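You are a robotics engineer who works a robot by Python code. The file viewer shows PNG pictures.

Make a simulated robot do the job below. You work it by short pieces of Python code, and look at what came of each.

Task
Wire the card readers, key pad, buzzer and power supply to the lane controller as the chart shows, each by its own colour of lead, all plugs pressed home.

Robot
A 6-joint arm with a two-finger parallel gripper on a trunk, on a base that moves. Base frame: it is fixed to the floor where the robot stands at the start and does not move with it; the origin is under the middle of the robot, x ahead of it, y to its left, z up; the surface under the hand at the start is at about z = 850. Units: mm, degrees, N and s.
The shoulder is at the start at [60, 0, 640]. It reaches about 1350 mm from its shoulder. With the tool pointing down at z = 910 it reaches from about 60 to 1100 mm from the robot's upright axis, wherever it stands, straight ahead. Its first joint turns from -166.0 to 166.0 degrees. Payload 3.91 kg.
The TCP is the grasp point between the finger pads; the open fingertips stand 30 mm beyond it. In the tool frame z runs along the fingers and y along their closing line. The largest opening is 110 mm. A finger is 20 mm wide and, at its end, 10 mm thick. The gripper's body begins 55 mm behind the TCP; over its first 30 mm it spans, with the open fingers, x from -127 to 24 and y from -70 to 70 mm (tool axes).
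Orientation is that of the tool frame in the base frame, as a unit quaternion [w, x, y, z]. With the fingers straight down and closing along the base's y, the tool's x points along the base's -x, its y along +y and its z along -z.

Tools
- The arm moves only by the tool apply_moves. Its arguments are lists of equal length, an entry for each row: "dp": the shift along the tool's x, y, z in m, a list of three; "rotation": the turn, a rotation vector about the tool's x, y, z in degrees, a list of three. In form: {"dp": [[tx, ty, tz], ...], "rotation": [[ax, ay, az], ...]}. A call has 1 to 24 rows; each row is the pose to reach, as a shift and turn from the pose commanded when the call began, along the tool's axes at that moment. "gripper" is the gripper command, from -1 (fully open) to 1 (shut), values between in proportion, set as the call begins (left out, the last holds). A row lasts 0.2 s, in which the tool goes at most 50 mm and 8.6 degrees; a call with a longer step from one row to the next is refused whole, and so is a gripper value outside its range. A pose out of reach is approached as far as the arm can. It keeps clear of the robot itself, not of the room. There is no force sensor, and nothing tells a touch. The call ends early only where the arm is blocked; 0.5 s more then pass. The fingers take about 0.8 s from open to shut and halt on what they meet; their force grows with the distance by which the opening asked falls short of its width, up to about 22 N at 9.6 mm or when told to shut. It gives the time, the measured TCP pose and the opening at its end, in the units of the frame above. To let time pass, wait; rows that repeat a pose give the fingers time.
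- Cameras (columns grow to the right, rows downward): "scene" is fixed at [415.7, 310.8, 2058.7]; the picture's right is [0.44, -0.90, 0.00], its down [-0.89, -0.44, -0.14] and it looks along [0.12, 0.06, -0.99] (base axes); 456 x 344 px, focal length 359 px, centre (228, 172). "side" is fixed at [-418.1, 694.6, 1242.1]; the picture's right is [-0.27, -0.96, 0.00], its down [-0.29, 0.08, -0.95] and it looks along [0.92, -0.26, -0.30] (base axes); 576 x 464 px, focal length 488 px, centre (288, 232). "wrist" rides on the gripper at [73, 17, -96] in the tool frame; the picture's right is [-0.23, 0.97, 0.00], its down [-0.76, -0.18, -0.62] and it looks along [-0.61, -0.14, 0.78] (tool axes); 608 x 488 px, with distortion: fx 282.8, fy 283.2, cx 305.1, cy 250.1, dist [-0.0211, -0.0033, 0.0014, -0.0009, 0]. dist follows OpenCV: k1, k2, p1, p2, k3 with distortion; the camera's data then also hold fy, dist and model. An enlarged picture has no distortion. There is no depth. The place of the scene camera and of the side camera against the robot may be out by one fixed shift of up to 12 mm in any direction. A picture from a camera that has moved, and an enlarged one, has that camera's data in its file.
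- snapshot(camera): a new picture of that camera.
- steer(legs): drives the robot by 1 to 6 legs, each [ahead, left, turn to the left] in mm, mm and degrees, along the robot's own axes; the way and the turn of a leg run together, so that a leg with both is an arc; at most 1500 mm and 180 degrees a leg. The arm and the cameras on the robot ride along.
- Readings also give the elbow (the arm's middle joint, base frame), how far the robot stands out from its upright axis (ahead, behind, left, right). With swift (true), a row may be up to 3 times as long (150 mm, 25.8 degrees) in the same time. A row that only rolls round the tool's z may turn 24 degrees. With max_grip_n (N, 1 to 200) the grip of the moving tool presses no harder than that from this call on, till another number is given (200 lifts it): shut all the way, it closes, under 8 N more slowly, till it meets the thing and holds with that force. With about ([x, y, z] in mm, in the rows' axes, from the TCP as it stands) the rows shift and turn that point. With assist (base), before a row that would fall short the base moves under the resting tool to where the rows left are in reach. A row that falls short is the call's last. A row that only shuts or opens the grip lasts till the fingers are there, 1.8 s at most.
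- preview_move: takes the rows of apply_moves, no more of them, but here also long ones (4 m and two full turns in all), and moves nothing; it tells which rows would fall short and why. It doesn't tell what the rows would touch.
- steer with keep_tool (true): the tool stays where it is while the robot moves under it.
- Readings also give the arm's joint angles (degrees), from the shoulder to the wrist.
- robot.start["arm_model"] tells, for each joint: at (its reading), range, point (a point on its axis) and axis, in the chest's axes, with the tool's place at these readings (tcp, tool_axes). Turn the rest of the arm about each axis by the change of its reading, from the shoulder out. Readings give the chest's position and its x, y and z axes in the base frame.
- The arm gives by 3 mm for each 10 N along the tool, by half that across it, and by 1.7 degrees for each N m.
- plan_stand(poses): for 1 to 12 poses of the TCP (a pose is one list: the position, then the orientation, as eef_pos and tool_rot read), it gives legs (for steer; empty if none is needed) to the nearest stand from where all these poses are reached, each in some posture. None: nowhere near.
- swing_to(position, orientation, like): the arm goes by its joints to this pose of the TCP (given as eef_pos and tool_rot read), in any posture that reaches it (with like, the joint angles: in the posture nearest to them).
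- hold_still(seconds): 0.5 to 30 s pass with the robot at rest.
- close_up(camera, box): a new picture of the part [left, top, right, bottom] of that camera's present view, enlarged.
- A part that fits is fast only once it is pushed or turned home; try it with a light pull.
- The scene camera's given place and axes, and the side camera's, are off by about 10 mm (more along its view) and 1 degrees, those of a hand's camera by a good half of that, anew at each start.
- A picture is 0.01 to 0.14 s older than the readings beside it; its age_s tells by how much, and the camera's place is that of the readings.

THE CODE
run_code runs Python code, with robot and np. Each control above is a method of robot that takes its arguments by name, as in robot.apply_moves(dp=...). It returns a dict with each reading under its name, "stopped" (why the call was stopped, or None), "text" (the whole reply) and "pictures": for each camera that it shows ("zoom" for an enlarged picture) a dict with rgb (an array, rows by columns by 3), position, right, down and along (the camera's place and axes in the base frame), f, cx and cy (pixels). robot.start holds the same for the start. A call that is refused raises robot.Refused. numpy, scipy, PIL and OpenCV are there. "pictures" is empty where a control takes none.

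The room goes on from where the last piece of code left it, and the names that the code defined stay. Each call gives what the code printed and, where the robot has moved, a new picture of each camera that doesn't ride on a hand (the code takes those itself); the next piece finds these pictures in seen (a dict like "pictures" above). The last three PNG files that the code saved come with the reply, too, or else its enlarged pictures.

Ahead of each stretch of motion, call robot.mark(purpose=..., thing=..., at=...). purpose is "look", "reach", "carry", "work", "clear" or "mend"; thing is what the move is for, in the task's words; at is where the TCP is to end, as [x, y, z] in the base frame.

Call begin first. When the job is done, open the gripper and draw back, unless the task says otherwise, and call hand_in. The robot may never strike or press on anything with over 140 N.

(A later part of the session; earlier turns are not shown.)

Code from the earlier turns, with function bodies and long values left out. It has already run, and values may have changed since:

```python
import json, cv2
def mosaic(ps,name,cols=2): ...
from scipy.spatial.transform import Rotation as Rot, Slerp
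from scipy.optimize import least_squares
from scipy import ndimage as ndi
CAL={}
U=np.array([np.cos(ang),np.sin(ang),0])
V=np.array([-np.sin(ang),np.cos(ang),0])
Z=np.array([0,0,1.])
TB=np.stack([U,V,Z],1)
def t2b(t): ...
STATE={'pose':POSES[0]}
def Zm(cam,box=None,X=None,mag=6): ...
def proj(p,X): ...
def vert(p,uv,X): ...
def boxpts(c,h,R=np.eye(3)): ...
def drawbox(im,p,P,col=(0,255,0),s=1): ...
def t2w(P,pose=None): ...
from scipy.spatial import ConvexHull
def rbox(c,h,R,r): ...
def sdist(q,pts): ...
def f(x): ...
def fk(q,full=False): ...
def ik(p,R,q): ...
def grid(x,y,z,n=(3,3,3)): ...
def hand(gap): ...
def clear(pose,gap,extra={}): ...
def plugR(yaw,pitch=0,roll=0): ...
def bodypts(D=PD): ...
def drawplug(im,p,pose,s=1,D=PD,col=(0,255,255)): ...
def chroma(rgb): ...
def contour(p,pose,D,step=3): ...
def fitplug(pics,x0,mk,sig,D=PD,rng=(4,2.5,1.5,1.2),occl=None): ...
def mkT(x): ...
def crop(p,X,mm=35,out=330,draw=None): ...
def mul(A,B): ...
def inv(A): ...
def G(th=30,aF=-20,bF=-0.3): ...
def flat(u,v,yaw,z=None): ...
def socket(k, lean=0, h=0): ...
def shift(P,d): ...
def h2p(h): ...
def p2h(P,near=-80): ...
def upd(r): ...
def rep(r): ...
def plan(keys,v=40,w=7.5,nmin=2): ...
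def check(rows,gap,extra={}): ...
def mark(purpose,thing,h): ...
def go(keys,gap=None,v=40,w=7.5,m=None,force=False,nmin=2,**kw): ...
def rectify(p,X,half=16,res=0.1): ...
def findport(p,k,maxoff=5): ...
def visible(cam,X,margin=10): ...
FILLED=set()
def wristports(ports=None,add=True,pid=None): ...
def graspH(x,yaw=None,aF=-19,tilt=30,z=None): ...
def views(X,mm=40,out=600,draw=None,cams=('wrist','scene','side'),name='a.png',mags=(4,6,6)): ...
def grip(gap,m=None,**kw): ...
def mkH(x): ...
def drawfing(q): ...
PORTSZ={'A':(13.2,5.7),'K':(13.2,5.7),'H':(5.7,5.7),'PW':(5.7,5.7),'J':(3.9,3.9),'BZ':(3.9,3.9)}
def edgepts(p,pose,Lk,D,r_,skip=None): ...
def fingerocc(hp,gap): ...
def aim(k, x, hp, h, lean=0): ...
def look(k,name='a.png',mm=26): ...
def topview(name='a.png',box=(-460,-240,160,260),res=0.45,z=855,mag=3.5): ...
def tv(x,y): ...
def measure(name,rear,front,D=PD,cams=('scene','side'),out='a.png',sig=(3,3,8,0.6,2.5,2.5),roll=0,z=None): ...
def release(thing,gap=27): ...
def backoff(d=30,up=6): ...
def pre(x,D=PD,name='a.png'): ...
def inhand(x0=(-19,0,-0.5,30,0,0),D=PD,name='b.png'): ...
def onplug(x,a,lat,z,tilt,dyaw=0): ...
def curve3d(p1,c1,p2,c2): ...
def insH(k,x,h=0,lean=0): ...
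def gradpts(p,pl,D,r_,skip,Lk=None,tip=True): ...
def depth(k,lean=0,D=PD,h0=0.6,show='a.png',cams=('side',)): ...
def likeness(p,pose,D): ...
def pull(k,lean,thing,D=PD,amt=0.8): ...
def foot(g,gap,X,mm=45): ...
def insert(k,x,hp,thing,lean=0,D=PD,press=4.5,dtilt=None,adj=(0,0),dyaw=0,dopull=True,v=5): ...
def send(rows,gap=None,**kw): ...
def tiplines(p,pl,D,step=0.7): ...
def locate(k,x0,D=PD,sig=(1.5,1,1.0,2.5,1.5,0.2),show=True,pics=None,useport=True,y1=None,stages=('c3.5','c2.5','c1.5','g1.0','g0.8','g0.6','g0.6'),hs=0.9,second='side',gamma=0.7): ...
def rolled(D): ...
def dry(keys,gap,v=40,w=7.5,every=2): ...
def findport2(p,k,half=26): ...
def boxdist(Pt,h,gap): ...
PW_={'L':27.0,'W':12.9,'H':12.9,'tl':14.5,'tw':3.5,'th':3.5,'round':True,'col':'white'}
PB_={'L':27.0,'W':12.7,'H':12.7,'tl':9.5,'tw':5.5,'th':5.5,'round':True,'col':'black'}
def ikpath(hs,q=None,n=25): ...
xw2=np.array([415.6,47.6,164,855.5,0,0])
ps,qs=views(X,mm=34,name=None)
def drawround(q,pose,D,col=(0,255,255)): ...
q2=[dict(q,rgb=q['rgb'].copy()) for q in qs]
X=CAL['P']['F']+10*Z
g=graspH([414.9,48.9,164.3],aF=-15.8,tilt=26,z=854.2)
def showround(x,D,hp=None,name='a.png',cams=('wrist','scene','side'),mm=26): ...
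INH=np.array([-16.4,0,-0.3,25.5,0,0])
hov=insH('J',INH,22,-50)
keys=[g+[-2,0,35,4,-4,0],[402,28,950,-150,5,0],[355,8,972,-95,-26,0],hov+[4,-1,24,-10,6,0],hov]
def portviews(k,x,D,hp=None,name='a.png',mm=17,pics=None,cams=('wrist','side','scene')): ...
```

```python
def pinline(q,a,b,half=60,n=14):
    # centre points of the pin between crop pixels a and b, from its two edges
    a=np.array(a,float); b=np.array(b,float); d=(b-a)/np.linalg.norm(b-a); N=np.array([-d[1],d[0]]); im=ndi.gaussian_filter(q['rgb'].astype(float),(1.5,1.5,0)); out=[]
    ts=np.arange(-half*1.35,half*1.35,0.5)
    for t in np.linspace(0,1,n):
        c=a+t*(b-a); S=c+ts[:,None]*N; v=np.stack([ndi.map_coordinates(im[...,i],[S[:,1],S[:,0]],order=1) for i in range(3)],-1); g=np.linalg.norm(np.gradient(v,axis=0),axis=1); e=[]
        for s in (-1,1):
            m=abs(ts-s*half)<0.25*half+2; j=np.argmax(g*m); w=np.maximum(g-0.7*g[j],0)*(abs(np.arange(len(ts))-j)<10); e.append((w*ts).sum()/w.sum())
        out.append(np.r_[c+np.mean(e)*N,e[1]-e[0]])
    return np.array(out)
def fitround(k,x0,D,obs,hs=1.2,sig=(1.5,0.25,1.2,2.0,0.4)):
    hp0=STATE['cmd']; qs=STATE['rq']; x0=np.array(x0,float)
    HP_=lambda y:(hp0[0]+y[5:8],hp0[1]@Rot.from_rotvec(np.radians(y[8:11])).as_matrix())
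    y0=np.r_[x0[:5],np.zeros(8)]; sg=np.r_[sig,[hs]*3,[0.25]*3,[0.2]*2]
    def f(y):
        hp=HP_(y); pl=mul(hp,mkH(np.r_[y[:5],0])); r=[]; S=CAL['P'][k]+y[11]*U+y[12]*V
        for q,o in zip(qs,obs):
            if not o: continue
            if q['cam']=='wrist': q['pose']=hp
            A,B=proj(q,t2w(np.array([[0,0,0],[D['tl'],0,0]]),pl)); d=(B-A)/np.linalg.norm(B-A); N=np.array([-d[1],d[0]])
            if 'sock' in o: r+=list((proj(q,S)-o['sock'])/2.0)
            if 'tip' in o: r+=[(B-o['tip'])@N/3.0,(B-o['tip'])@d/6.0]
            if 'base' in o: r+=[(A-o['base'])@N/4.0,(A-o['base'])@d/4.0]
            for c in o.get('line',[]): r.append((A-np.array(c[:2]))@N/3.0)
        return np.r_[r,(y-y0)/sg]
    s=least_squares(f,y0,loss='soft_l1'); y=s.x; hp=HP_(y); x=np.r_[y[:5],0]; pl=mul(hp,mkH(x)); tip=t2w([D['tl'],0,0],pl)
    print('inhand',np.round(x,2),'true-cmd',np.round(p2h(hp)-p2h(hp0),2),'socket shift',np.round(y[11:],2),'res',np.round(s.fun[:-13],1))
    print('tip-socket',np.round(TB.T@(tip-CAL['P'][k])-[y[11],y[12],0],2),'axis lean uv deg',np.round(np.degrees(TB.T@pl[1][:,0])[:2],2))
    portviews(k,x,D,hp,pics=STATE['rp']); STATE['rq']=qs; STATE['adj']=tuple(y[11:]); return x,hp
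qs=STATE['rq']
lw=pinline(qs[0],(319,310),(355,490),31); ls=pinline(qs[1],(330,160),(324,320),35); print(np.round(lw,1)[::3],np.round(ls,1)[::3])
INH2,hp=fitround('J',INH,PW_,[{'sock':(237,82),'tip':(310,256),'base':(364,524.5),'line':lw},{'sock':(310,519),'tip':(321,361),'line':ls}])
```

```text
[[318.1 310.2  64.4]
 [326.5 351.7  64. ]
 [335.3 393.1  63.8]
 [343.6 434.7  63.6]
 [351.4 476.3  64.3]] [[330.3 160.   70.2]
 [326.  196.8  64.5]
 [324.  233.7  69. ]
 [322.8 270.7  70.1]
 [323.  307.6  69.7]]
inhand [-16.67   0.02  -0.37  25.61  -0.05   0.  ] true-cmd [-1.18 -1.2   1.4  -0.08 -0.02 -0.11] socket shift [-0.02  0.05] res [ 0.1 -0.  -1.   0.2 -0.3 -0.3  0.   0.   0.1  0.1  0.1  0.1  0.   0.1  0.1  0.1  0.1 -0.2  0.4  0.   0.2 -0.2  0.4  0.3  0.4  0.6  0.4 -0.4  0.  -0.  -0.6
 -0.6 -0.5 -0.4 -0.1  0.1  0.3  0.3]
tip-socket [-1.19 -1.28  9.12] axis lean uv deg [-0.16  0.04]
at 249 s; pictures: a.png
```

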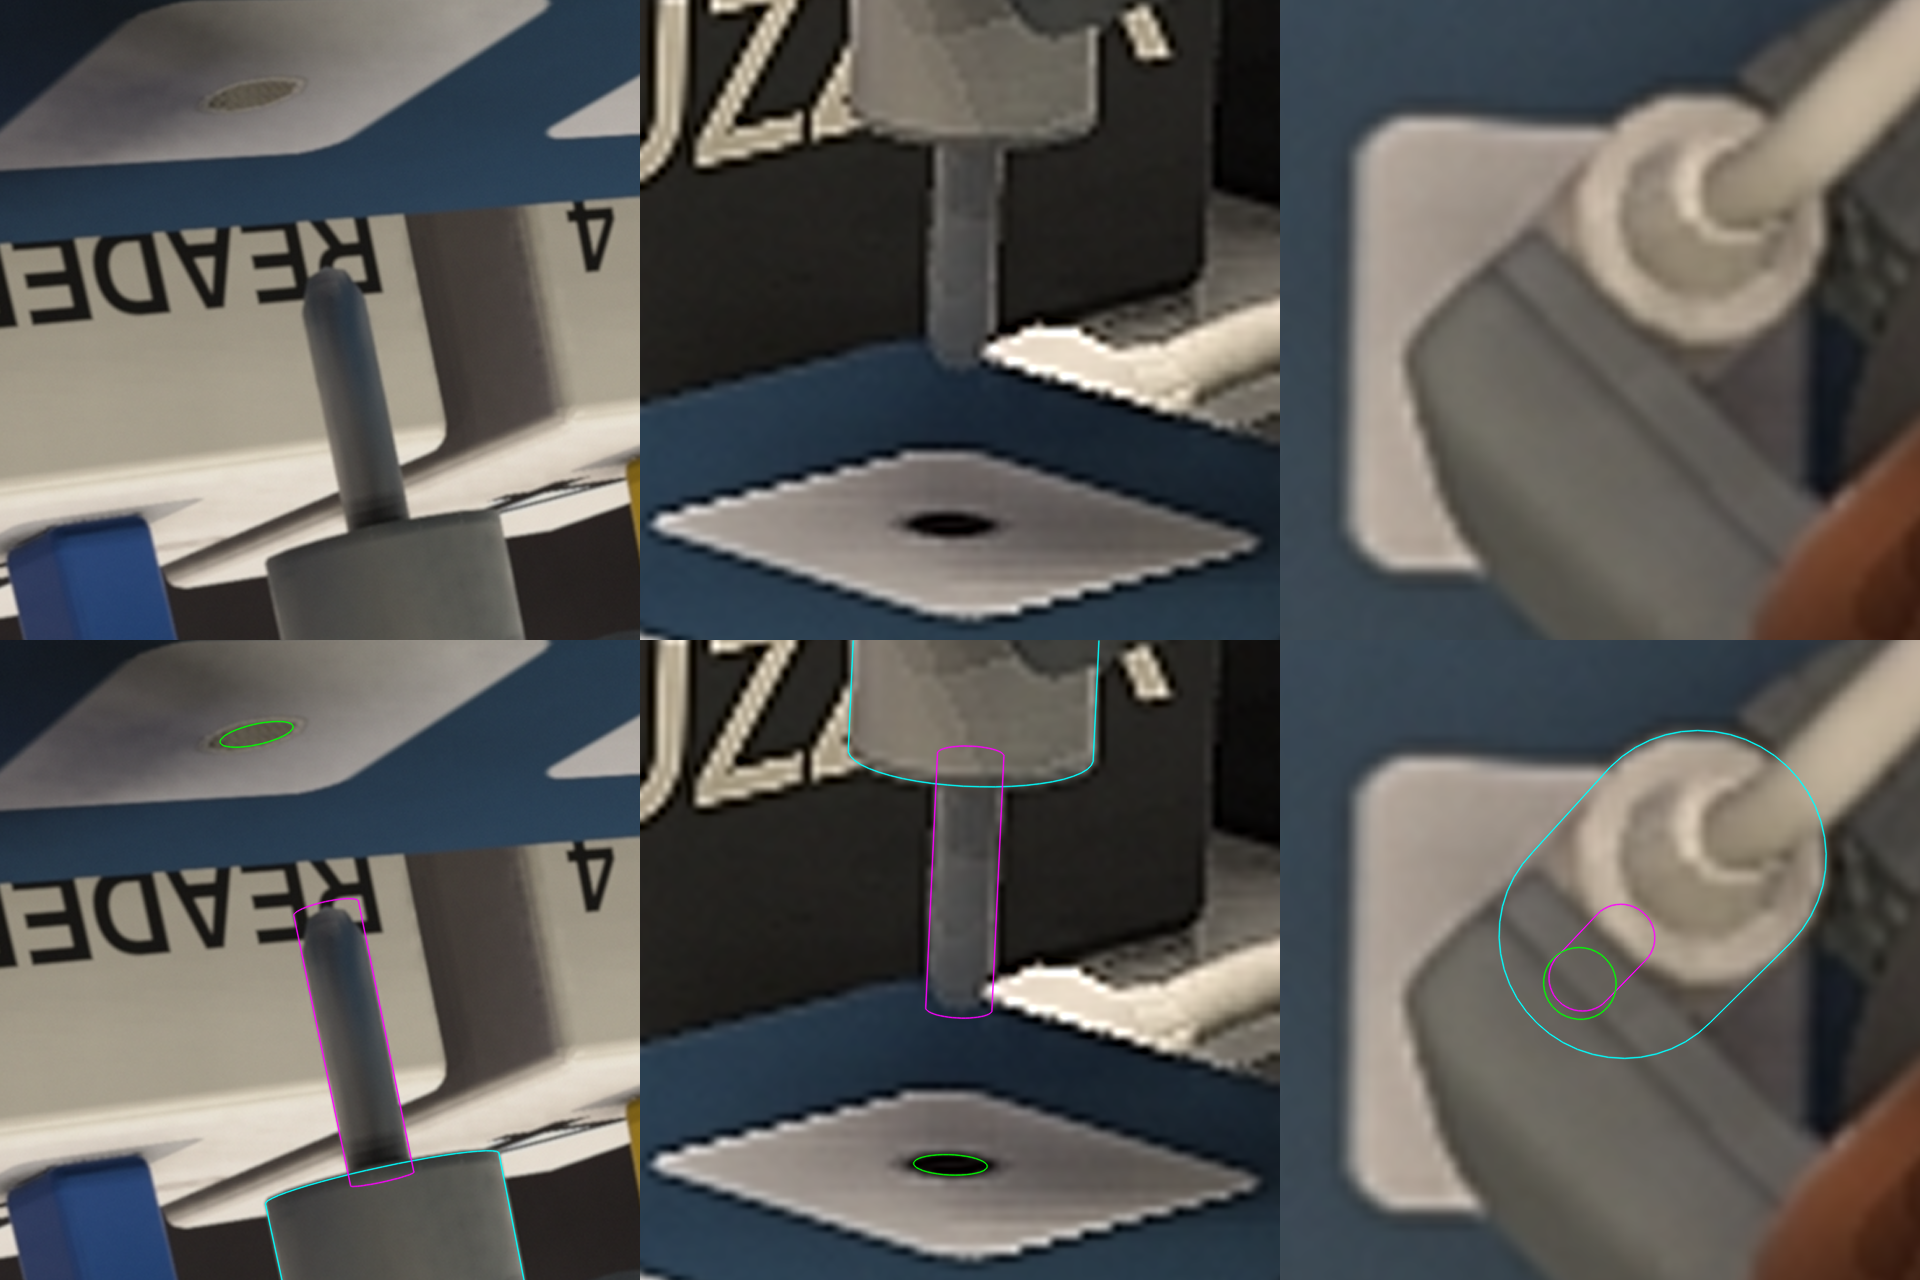

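```python
def calck0(k,x,hp,lean,D,dtilt=None,adj=(0,0)):
    pl=mul(hp,mkH(x)); tip=t2w([D['tl'],0,0],pl); off=TB.T@(tip-CAL['P'][k]); c=p2h(STATE['cmd'],lean)
    b=TB@np.array([np.cos(np.radians(lean)),np.sin(np.radians(lean)),0])
    if dtilt is None: dtilt=-np.degrees(pl[1][:,0]@b)
    tl=hp[1].T@(tip-hp[0]); c2=c+[0,0,0,0,dtilt,0]; moved=TB.T@(t2w(tl,h2p(c2))-t2w(tl,h2p(c)))
    k0=c2.copy(); k0[:3]+=-moved-off+[adj[0],adj[1],-D['tl']]; STATE['k0']=k0; print('k0',np.round(k0,2),'dtilt',round(dtilt,2)); return k0
dz=lambda d:STATE['k0']+[0,0,d,0,0,0]
def hpnow(hp_old,cmd_old):  # carry the measured hand error over to the present commanded pose
    c=STATE['cmd']; return c[0]+hp_old[0]-cmd_old[0],c[1]@cmd_old[1].T@hp_old[1]
calck0('J',INH2,hp,-50,PW_,dtilt=0.1,adj=STATE['adj']); c_old=STATE['cmd']
r=go([dz(PW_['tl']+2)],v=5,m=('work','white plug into port J'),force=True)
portviews('J',INH2,PW_,hpnow(hp,c_old),mm=13)
```

```text
k0 [312.97   1.46 909.31 -50.   -64.4    0.  ] dtilt 0.1
rows 3 clear {'finger': (22.3, 'ctrl'), 'body': (51.1, 'ctrl'), 'copper': (144.1, 'ctrl'), 'cam': (51.9, 'table'), 'wrist': (109.9, 'table')} joints ok True j5..7 [  79.   47. -104.] [  79.   48. -104.]
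t 249.6 stopped None gap 11.3 
  meas [311.95   0.63 927.44 -50.63 -64.18  -0.11] meas-cmd [-1.03 -0.83  2.12 -0.63  0.22 -0.11] q [ -11.9   -5.9  122.4   78.7   46.5 -103.1]
at 250 s; pictures: scene, side, a.png
```

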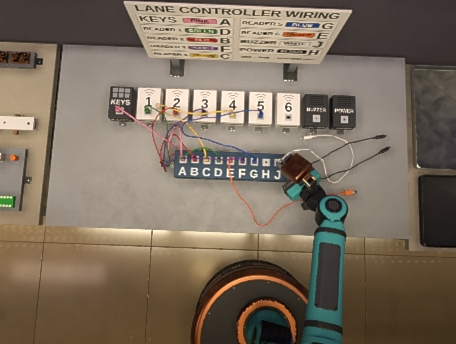

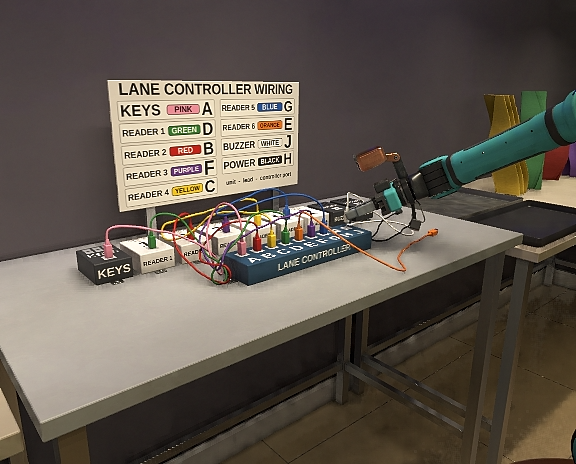

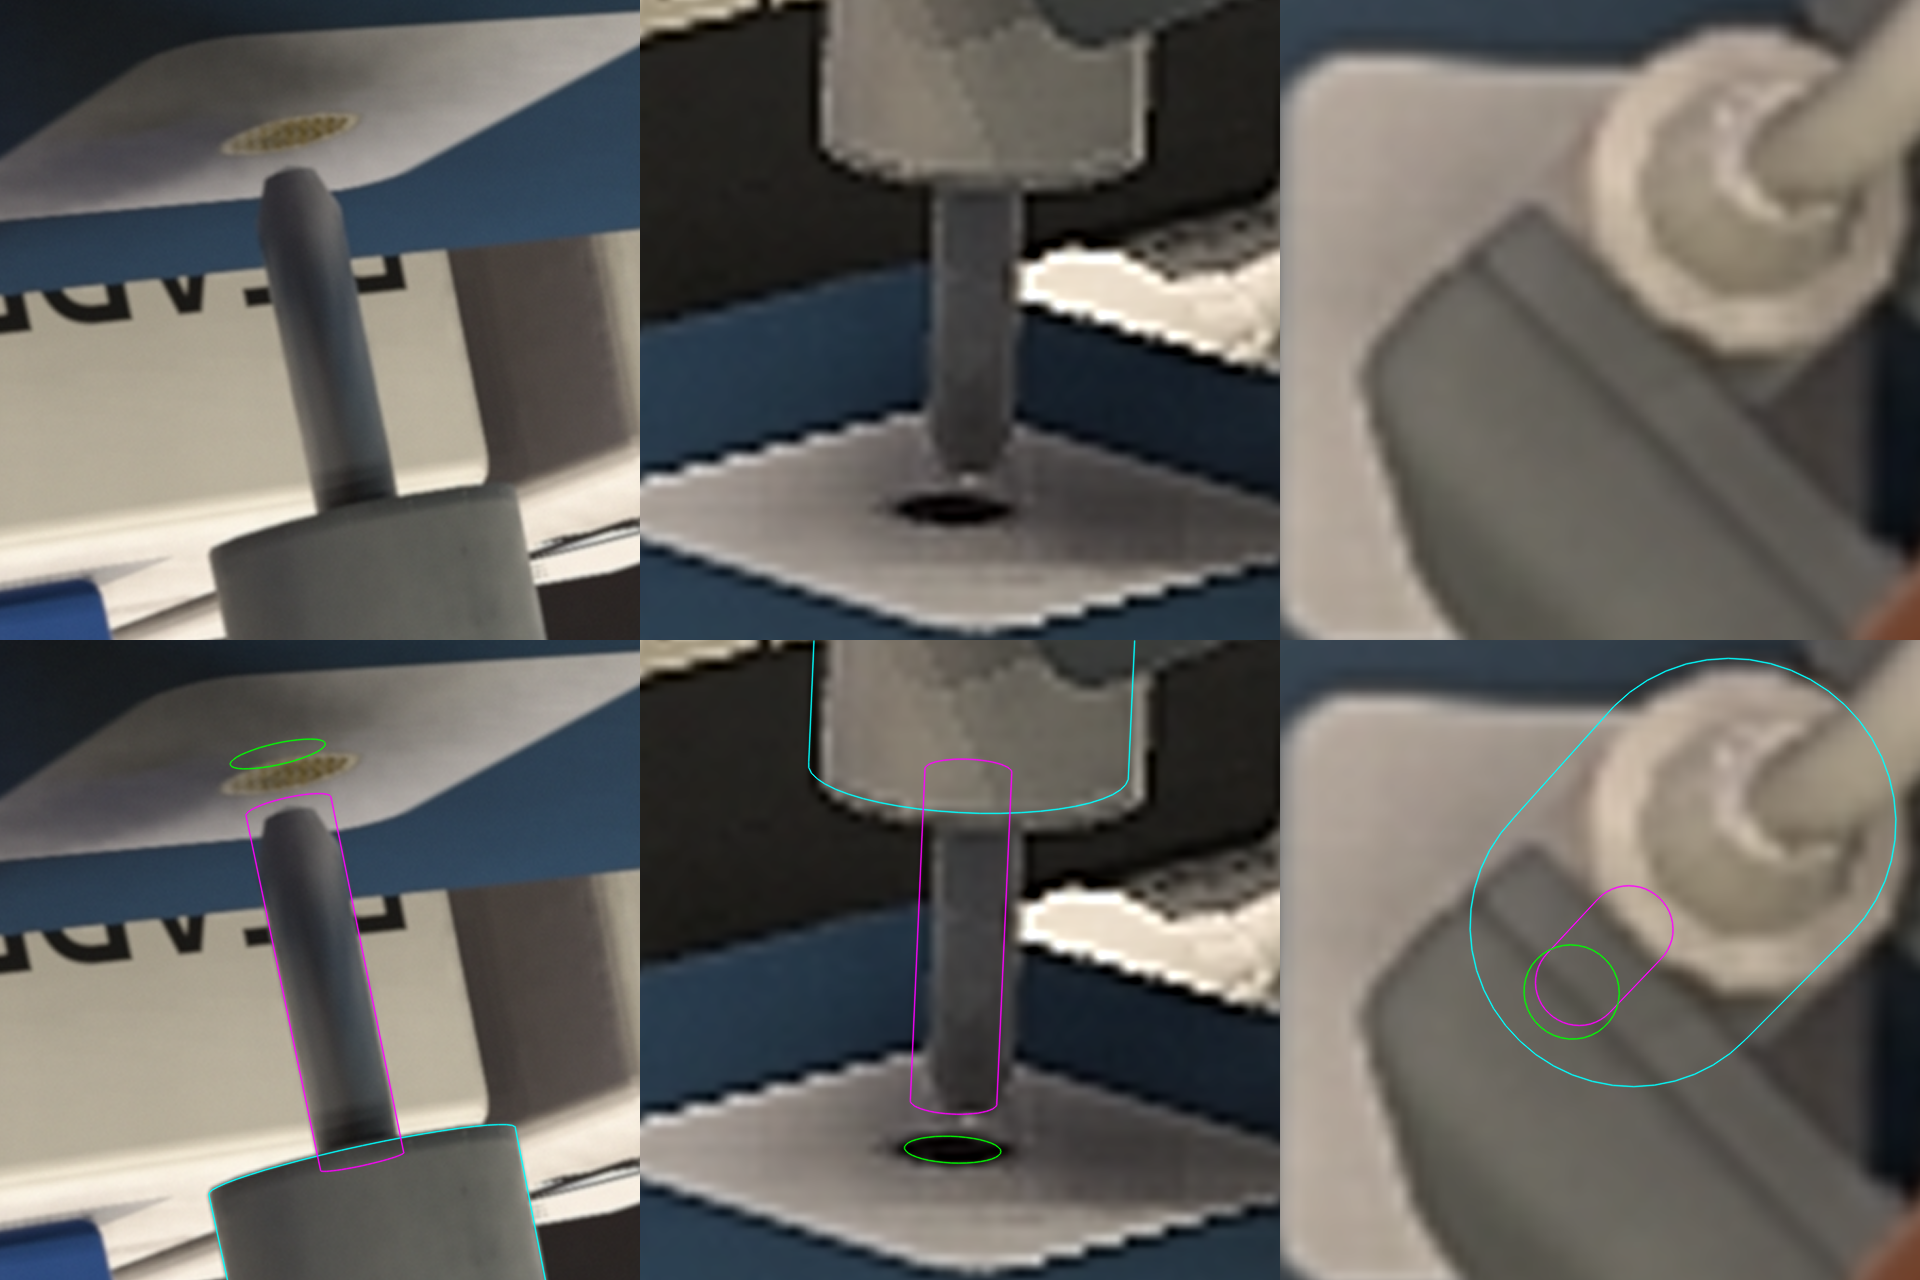

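```python
qs=STATE['rq']
lw=pinline(qs[0],(303,240),(352,480),41); ls=pinline(qs[1],(337,210),(332,410),45)
INH3,hp=fitround('J',INH2,PW_,[{'sock':(289,134),'tip':(293,167),'base':(363,519),'line':lw},{'sock':(313,510),'tip':(331,474),'line':ls}],sig=(0.3,0.1,0.3,0.7,0.2))
calck0('J',INH3,hp,-50,PW_,dtilt=0,adj=STATE['adj']); c_old=STATE['cmd']
r=go([dz(PW_['tl']+0.3),dz(3),dz(-5)],v=[1.5,4,3],m=('work','white plug into port J'),force=True)
def seatviews(k,D,lean,name='b.png',mm=20):
    STATE['pose']=STATE['cmd']; X=CAL['P'][k]+6*Z
    qs=[crop(Zm('wrist',X=X,mag=4.5),X-4*Z,mm,640),crop(Zm('side',X=X),X,mm,640)]; q=dict(qs[1],rgb=qs[1]['rgb'].copy()); drawround(q,socket(k,lean,0),D)
    mosaic(qs+[q],name,3)
seatviews('J',PW_,-50)
```

```text
inhand [-16.64   0.02  -0.38  25.35  -0.08   0.  ] true-cmd [-0.71 -1.38  0.65 -0.04  0.04 -0.07] socket shift [ 0.02 -0.02] res [ 0.1 -0.2 -1.7  0.3 -0.5 -0.6  0.2 -0.1 -0.1 -0.2  0.1  0.2  0.1  0.1  0.2  0.2  0.1  0.1  0.1  0.3 -0.1 -0.4  1.   0.7 -0.4 -0.1  0.   0.  -0.1  0.1 -0.6
  1.1  0.7 -0.4 -0.5  0.2  0.3 -1.1]
tip-socket [ 0.55 -0.24  1.28] axis lean uv deg [ 0.11 -0.29]
k0 [312.42   1.7  910.03 -50.   -64.4    0.  ] dtilt 0
rows 8 clear {'finger': (2.0, 'ctrl'), 'body': (33.4, 'ctrl'), 'copper': (123.8, 'ctrl'), 'cam': (31.6, 'table'), 'wrist': (89.7, 'table')} joints ok True j5..7 [  79.   47. -108.] [  82.   47. -104.]
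t 251.3 stopped None gap 11.4 
  meas [311.86   1.78 910.76 -50.06 -65.08   0.03] meas-cmd [-0.57  0.09  5.73 -0.06 -0.68  0.03] q [ -11.7   -5.   123.7   81.6   47.  -106.9]
at 251 s; pictures: scene, side, a.png, b.png
```

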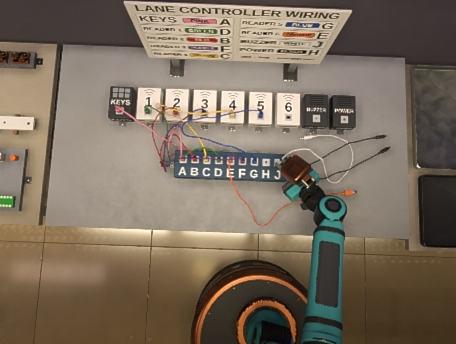

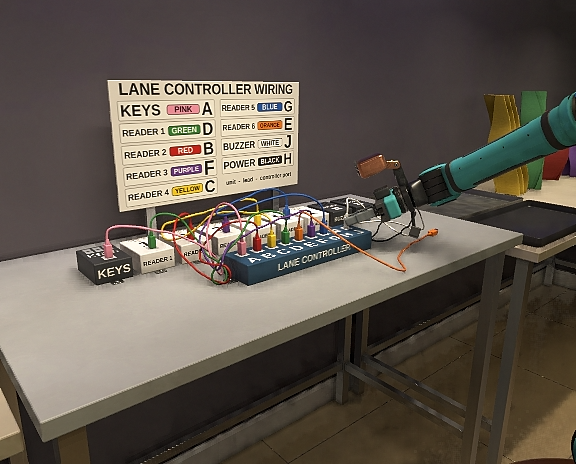

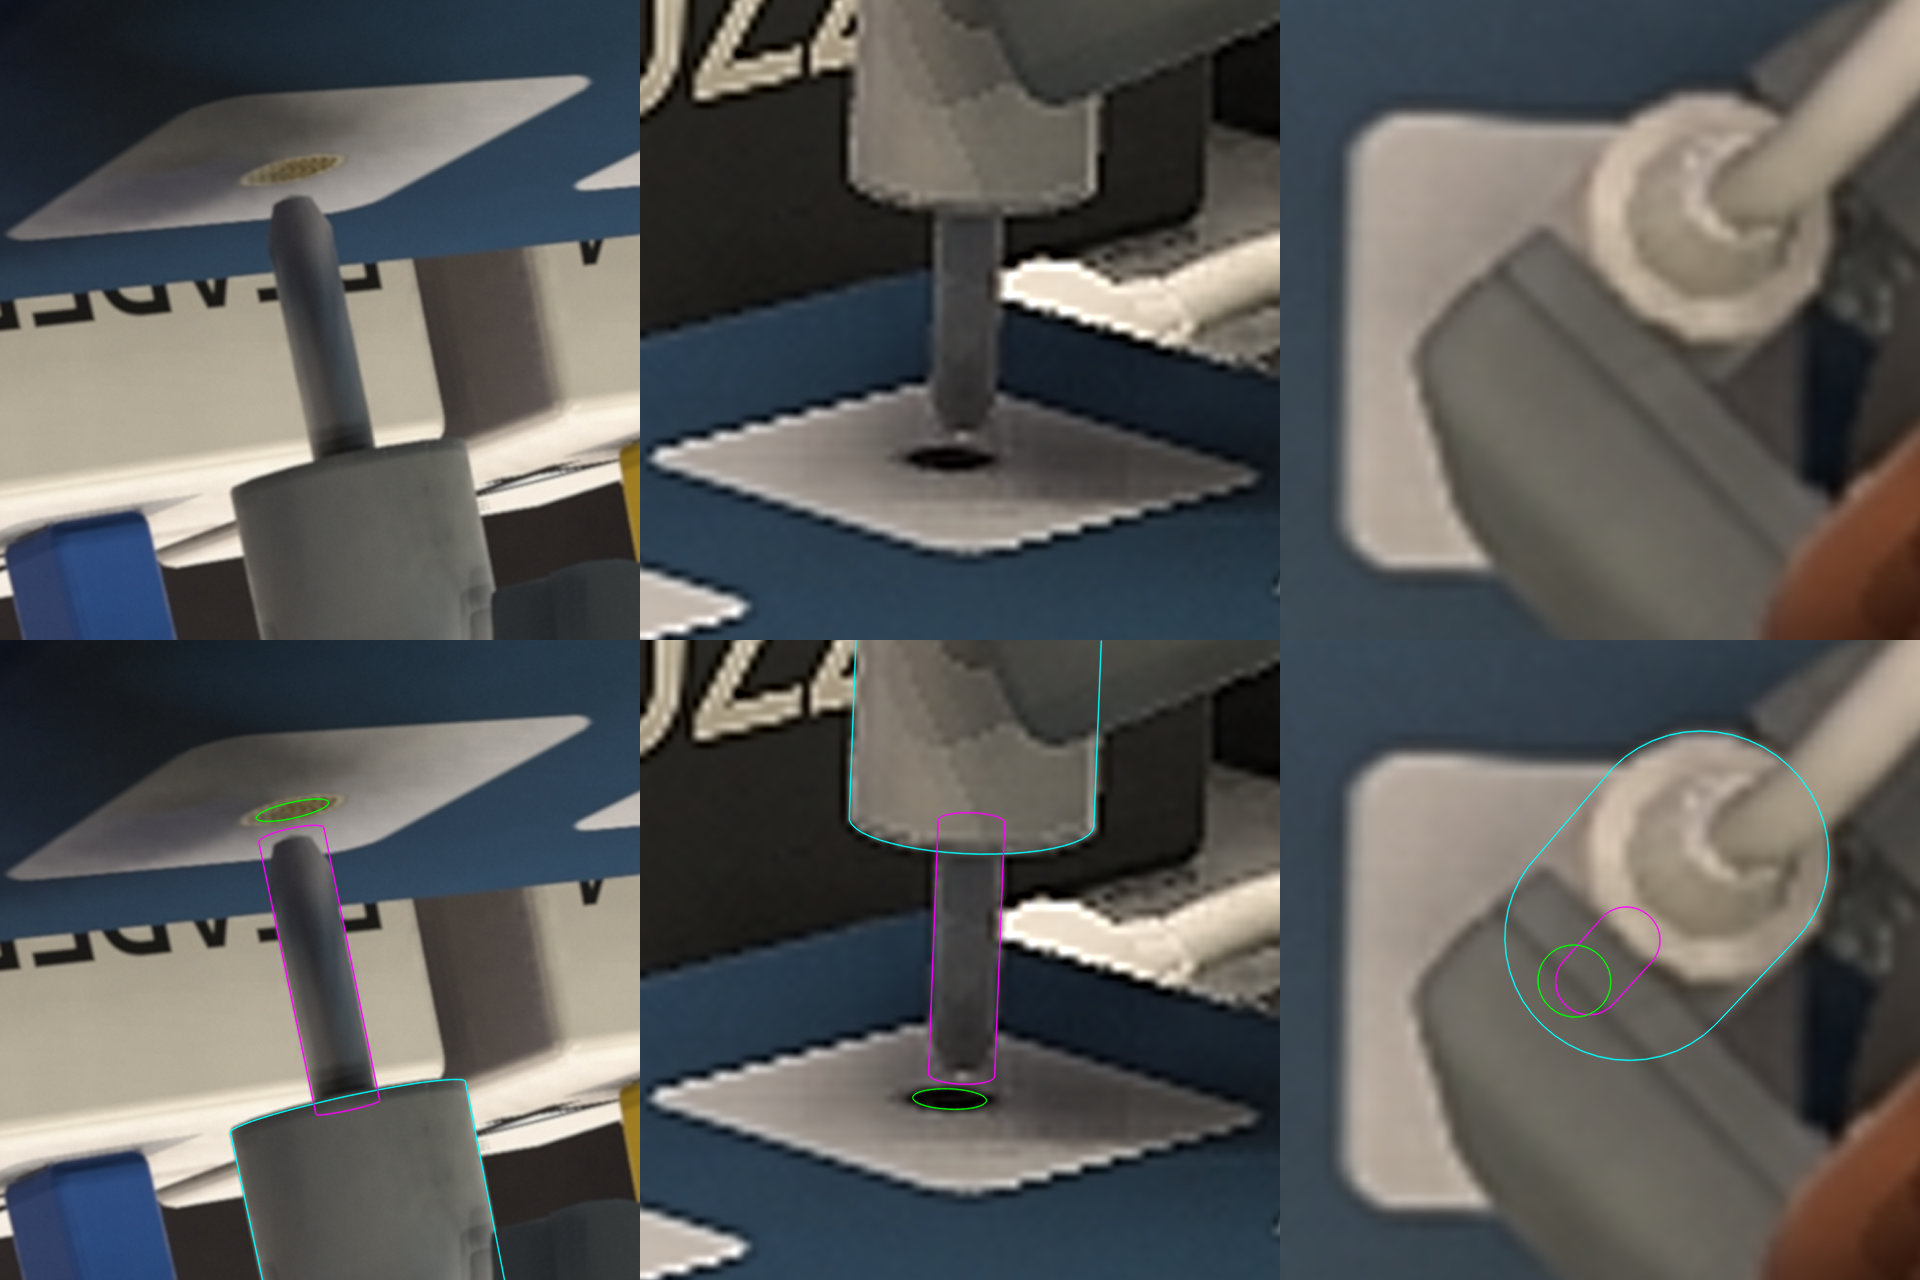

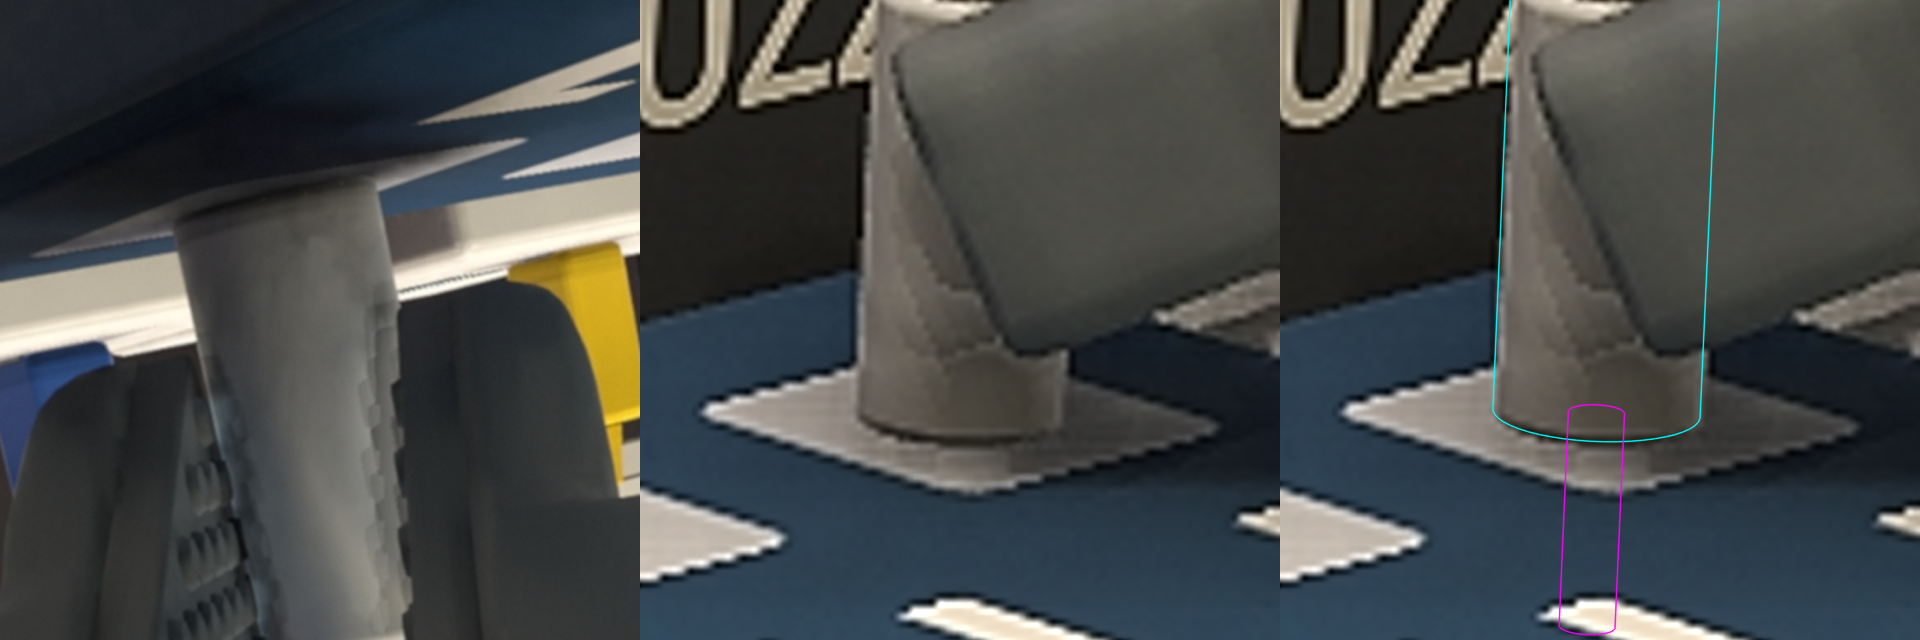

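```python
r=go([dz(1.2)],v=3,m=('work','light pull on white plug'),force=True)
seatviews('J',PW_,-50,'a.png')
topview('b.png',(300,-150,760,200),0.3)
X=t2b([480,30,890]); mosaic([crop(Zm('side',X=X,mag=4),X,170,1000)],'c.png',1)
```

```text
rows 4 clear {'finger': (3.1, 'ctrl'), 'body': (34.3, 'ctrl'), 'copper': (125.0, 'ctrl'), 'cam': (32.8, 'table'), 'wrist': (90.8, 'table')} joints ok True j5..7 [  81.   47. -107.] [  81.   47. -107.]
t 252.4 stopped None gap 11.3 
  meas [311.6    2.   910.73 -50.45 -64.17  -0.79] meas-cmd [-0.82  0.3  -0.5  -0.45  0.23 -0.79] q [ -11.8   -5.1  123.3   80.1   46.8 -105.4]
at 252 s; pictures: scene, side, a.png, b.png, c.png
```

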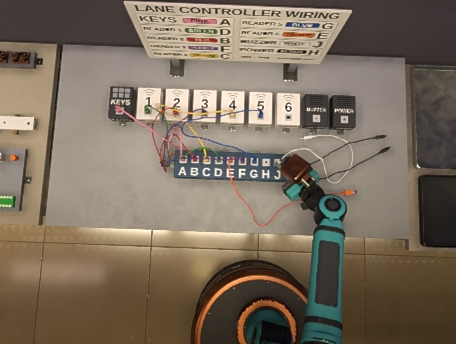

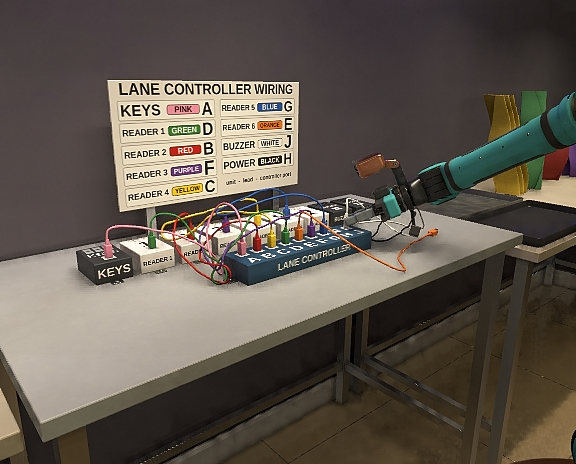

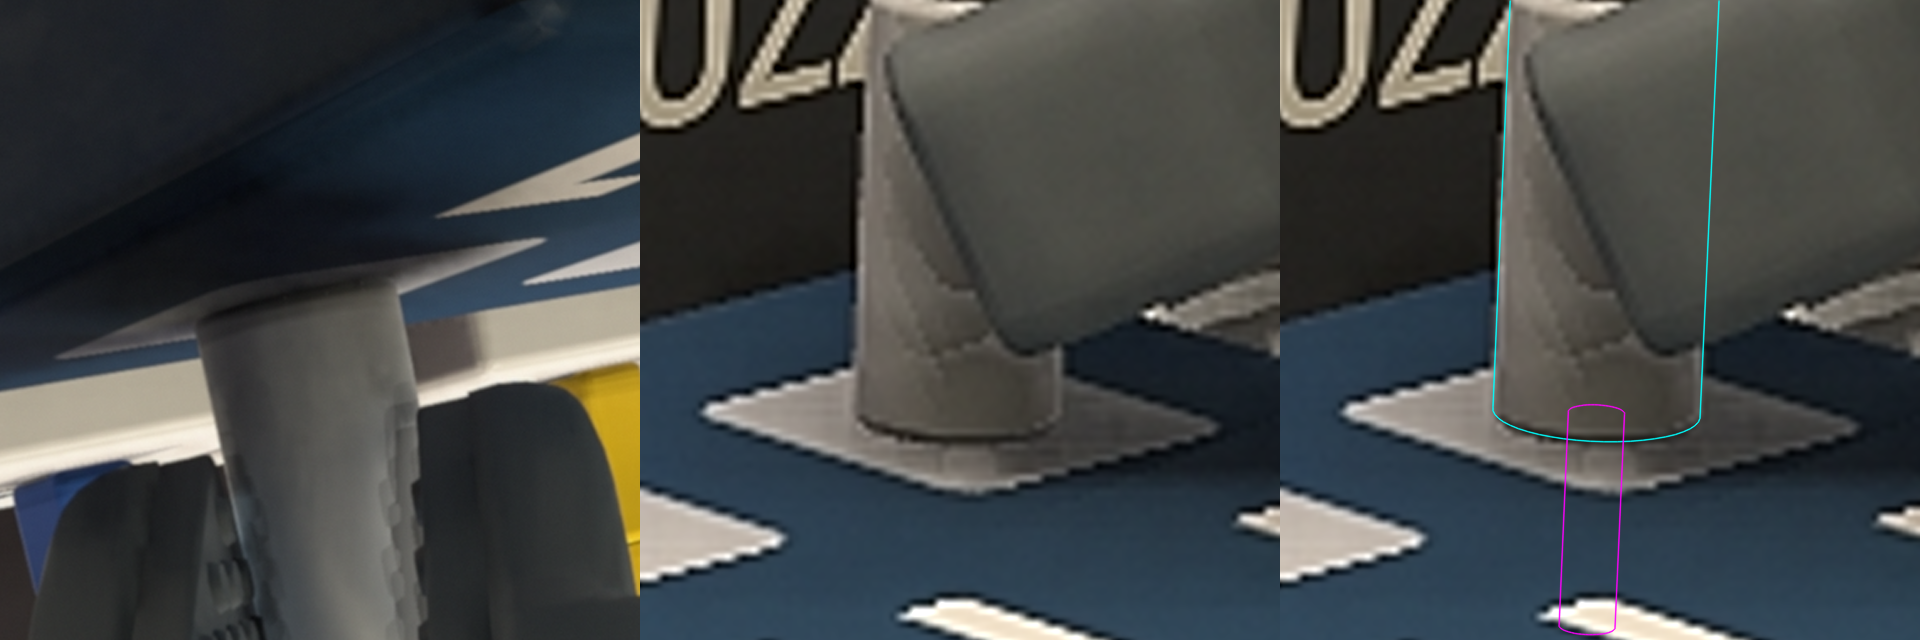

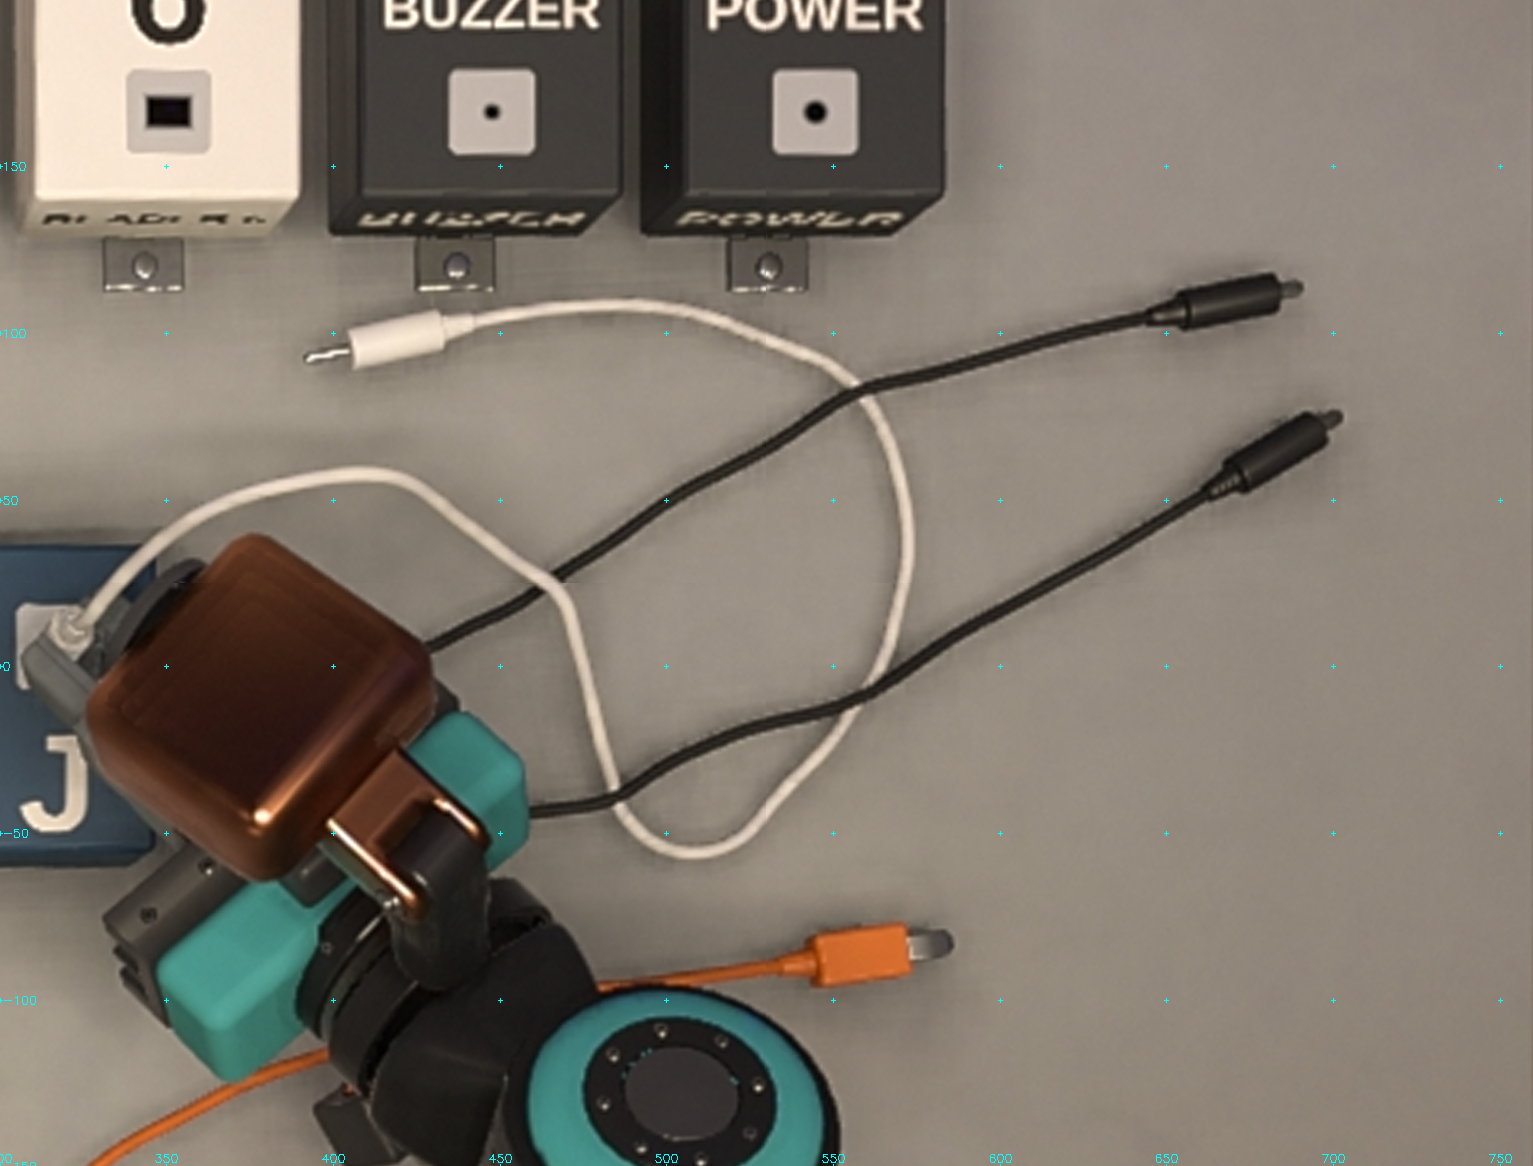

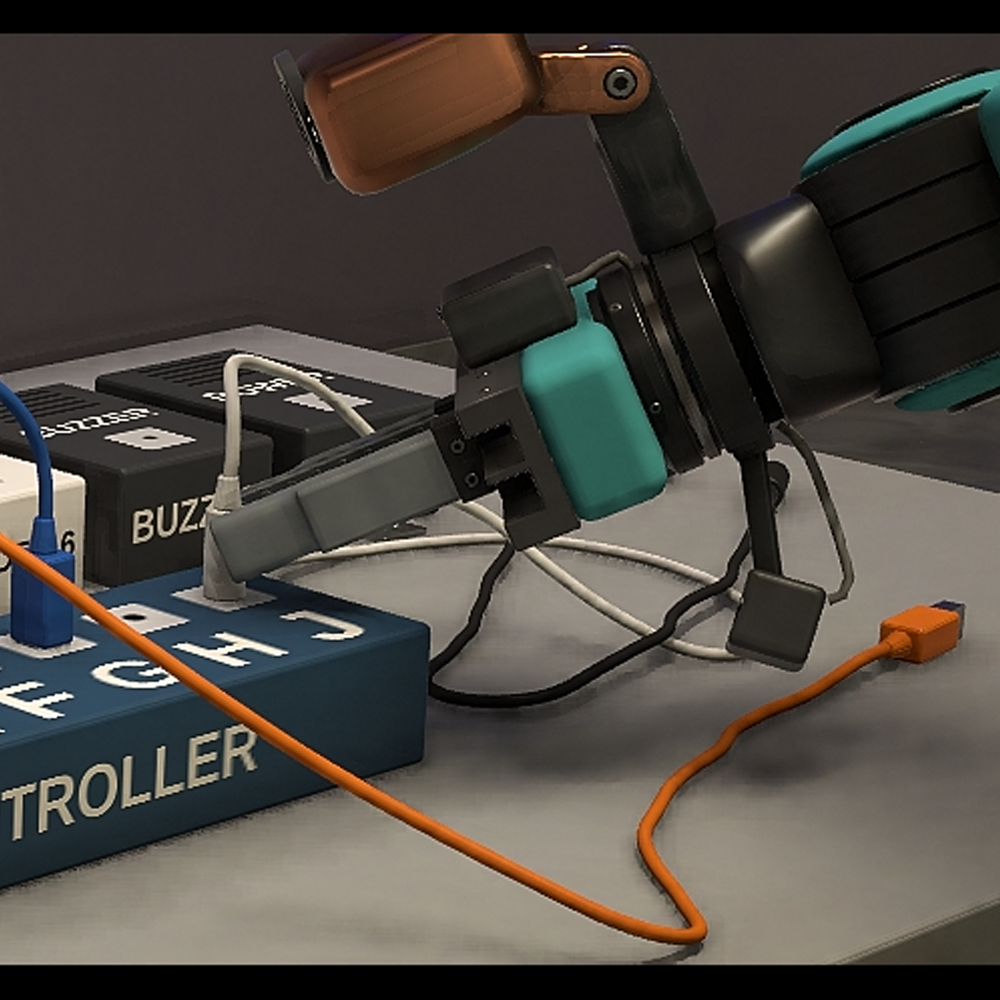

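```python
FILLED.add('J'); STATE['col']='black'
X=t2b([683,63,855]); ps=[Zm('scene',X=X)]
xk,n,e=fitplug(ps,[695,70,31,855.4,0,0],mkT,(3,3,8,0.1,1,0.01),PB_); print(np.round(xk,2),n,e)
q=crop(ps[0],X,32,600); drawround(q,mkT(xk),PB_); mosaic([q],'a.png',1)
g=graspH(xk,aF=-15.8,tilt=26,z=854.2); g[:2]+=[0.8,0.8]
keys=[backoff(32,10),[440,-30,965,-22,-30,0],[610,30,935,18,12,0],g+[0,0,24,0,0,0]]
dry(keys,26,[25,42,42,30],8.2)
```

```text
[694.09  70.9   30.7  855.4   -0.03   0.  ] [25] 0.045950125234037346
0 [318.  -7. 920. -50. -64.   0.] [ -10.   -6.  124.   80.   48. -105.] ('finger', (16.8, 'ctrl'))
2 [358. -25. 948. -46. -59.   0.] [ -5.  -7. 119.  67.  56. -98.] ('finger', (45.9, 'ctrl'))
4 [392. -29. 959. -36. -47.   0.] [ -4.  -3. 110.  50.  68. -93.] ('finger', (71.4, 'ctrl'))
6 [425. -30. 964. -26. -35.   0.] [ -4.   0. 102.  36.  77. -93.] ('finger', (100.1, 'ctrl'))
8 [465. -27. 964. -16. -23.   0.] [ -4.   4.  96.  23.  83. -98.] ('finger', (111.2, 'table'))
10 [509. -14. 959.  -5. -12.   0.] [  -5.    7.   91.   11.   85. -106.] ('finger', (108.0, 'table'))
12 [555.   5. 950.   6.  -0.  -0.] [  -6.    9.   89.    1.   82. -115.] ('finger', (101.1, 'table'))
14 [605.  28. 937.  17.  11.   0.] [  -6.   10.   89.   -9.   74. -124.] ('finger', (85.7, 'table'))
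16 [653.  49. 907.  26.  21.  -0.] [  -4.   11.   92.  -16.   62. -130.] ('finger', (54.1, 'table'))
18 [681.  64. 878.  31.  26.   0.] [  -3.   12.   95.  -19.   53. -133.] ('finger', (24.8, 'table'))
at 252 s; pictures: a.png
```

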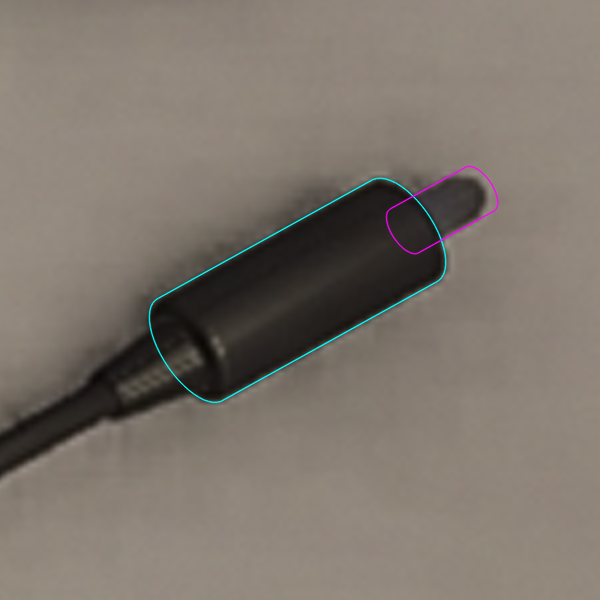

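```python
release('white plug',24)
keys=[backoff(32,10),[440,-38,965,-22,-30,0],[610,25,935,18,12,0],g+[0,0,24,0,0,0]]
r=go(keys,gap=26,v=[25,42,42,30],w=8.2,m=('reach','black plug'))
def preround(x,D,name='a.png'):
    STATE['pose']=STATE['cmd']; X=t2w([-8,0,0],mkT(x)); ps,qs=views(X,mm=34,name=None)
    y,n,e=fitplug(ps[:1],x,mkT,[3,3,5,.05,0.5,0.01],D); print('wrist fit',np.round(y,2),n,round(e,2))
    drawround(qs[0],mkT(y),D)
    for q in qs[1:]: drawround(q,mkT(x),D)
    mosaic(qs,name,3); return y
y=preround(xk,PB_)
X=CAL['P']['H']+10*Z; mosaic([crop(Zm('side',X=X),X,70,800)],'b.png',1)
```

```text
t 253.0 stopped None gap 24.4 
  meas [310.36   1.48 912.56 -50.36 -64.44  -0.1 ] meas-cmd [-2.07 -0.21  1.33 -0.36 -0.04 -0.1 ] q [ -11.9   -5.2  123.5   80.6   46.3 -105.7]
rows 19 clear {'finger': (17.0, 'ctrl'), 'body': (51.2, 'ctrl'), 'copper': (41.9, 'table'), 'cam': (46.6, 'table'), 'wrist': (104.6, 'table')} joints ok True j5..7 [ -19.   48. -133.] [ 80.  85. -92.]
t 257.3 stopped None gap 26.1 
  meas [679.65  60.68 880.59  30.96  26.25  -0.34] meas-cmd [-1.66 -2.96  2.39  0.26  0.25 -0.34] q [  -3.6   11.4   95.7  -20.2   53.5 -132.5]
wrist fit [696.59  73.9   30.18 855.4   -0.03   0.  ] [16] 0.15
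at 257 s; pictures: scene, side, a.png, b.png
```

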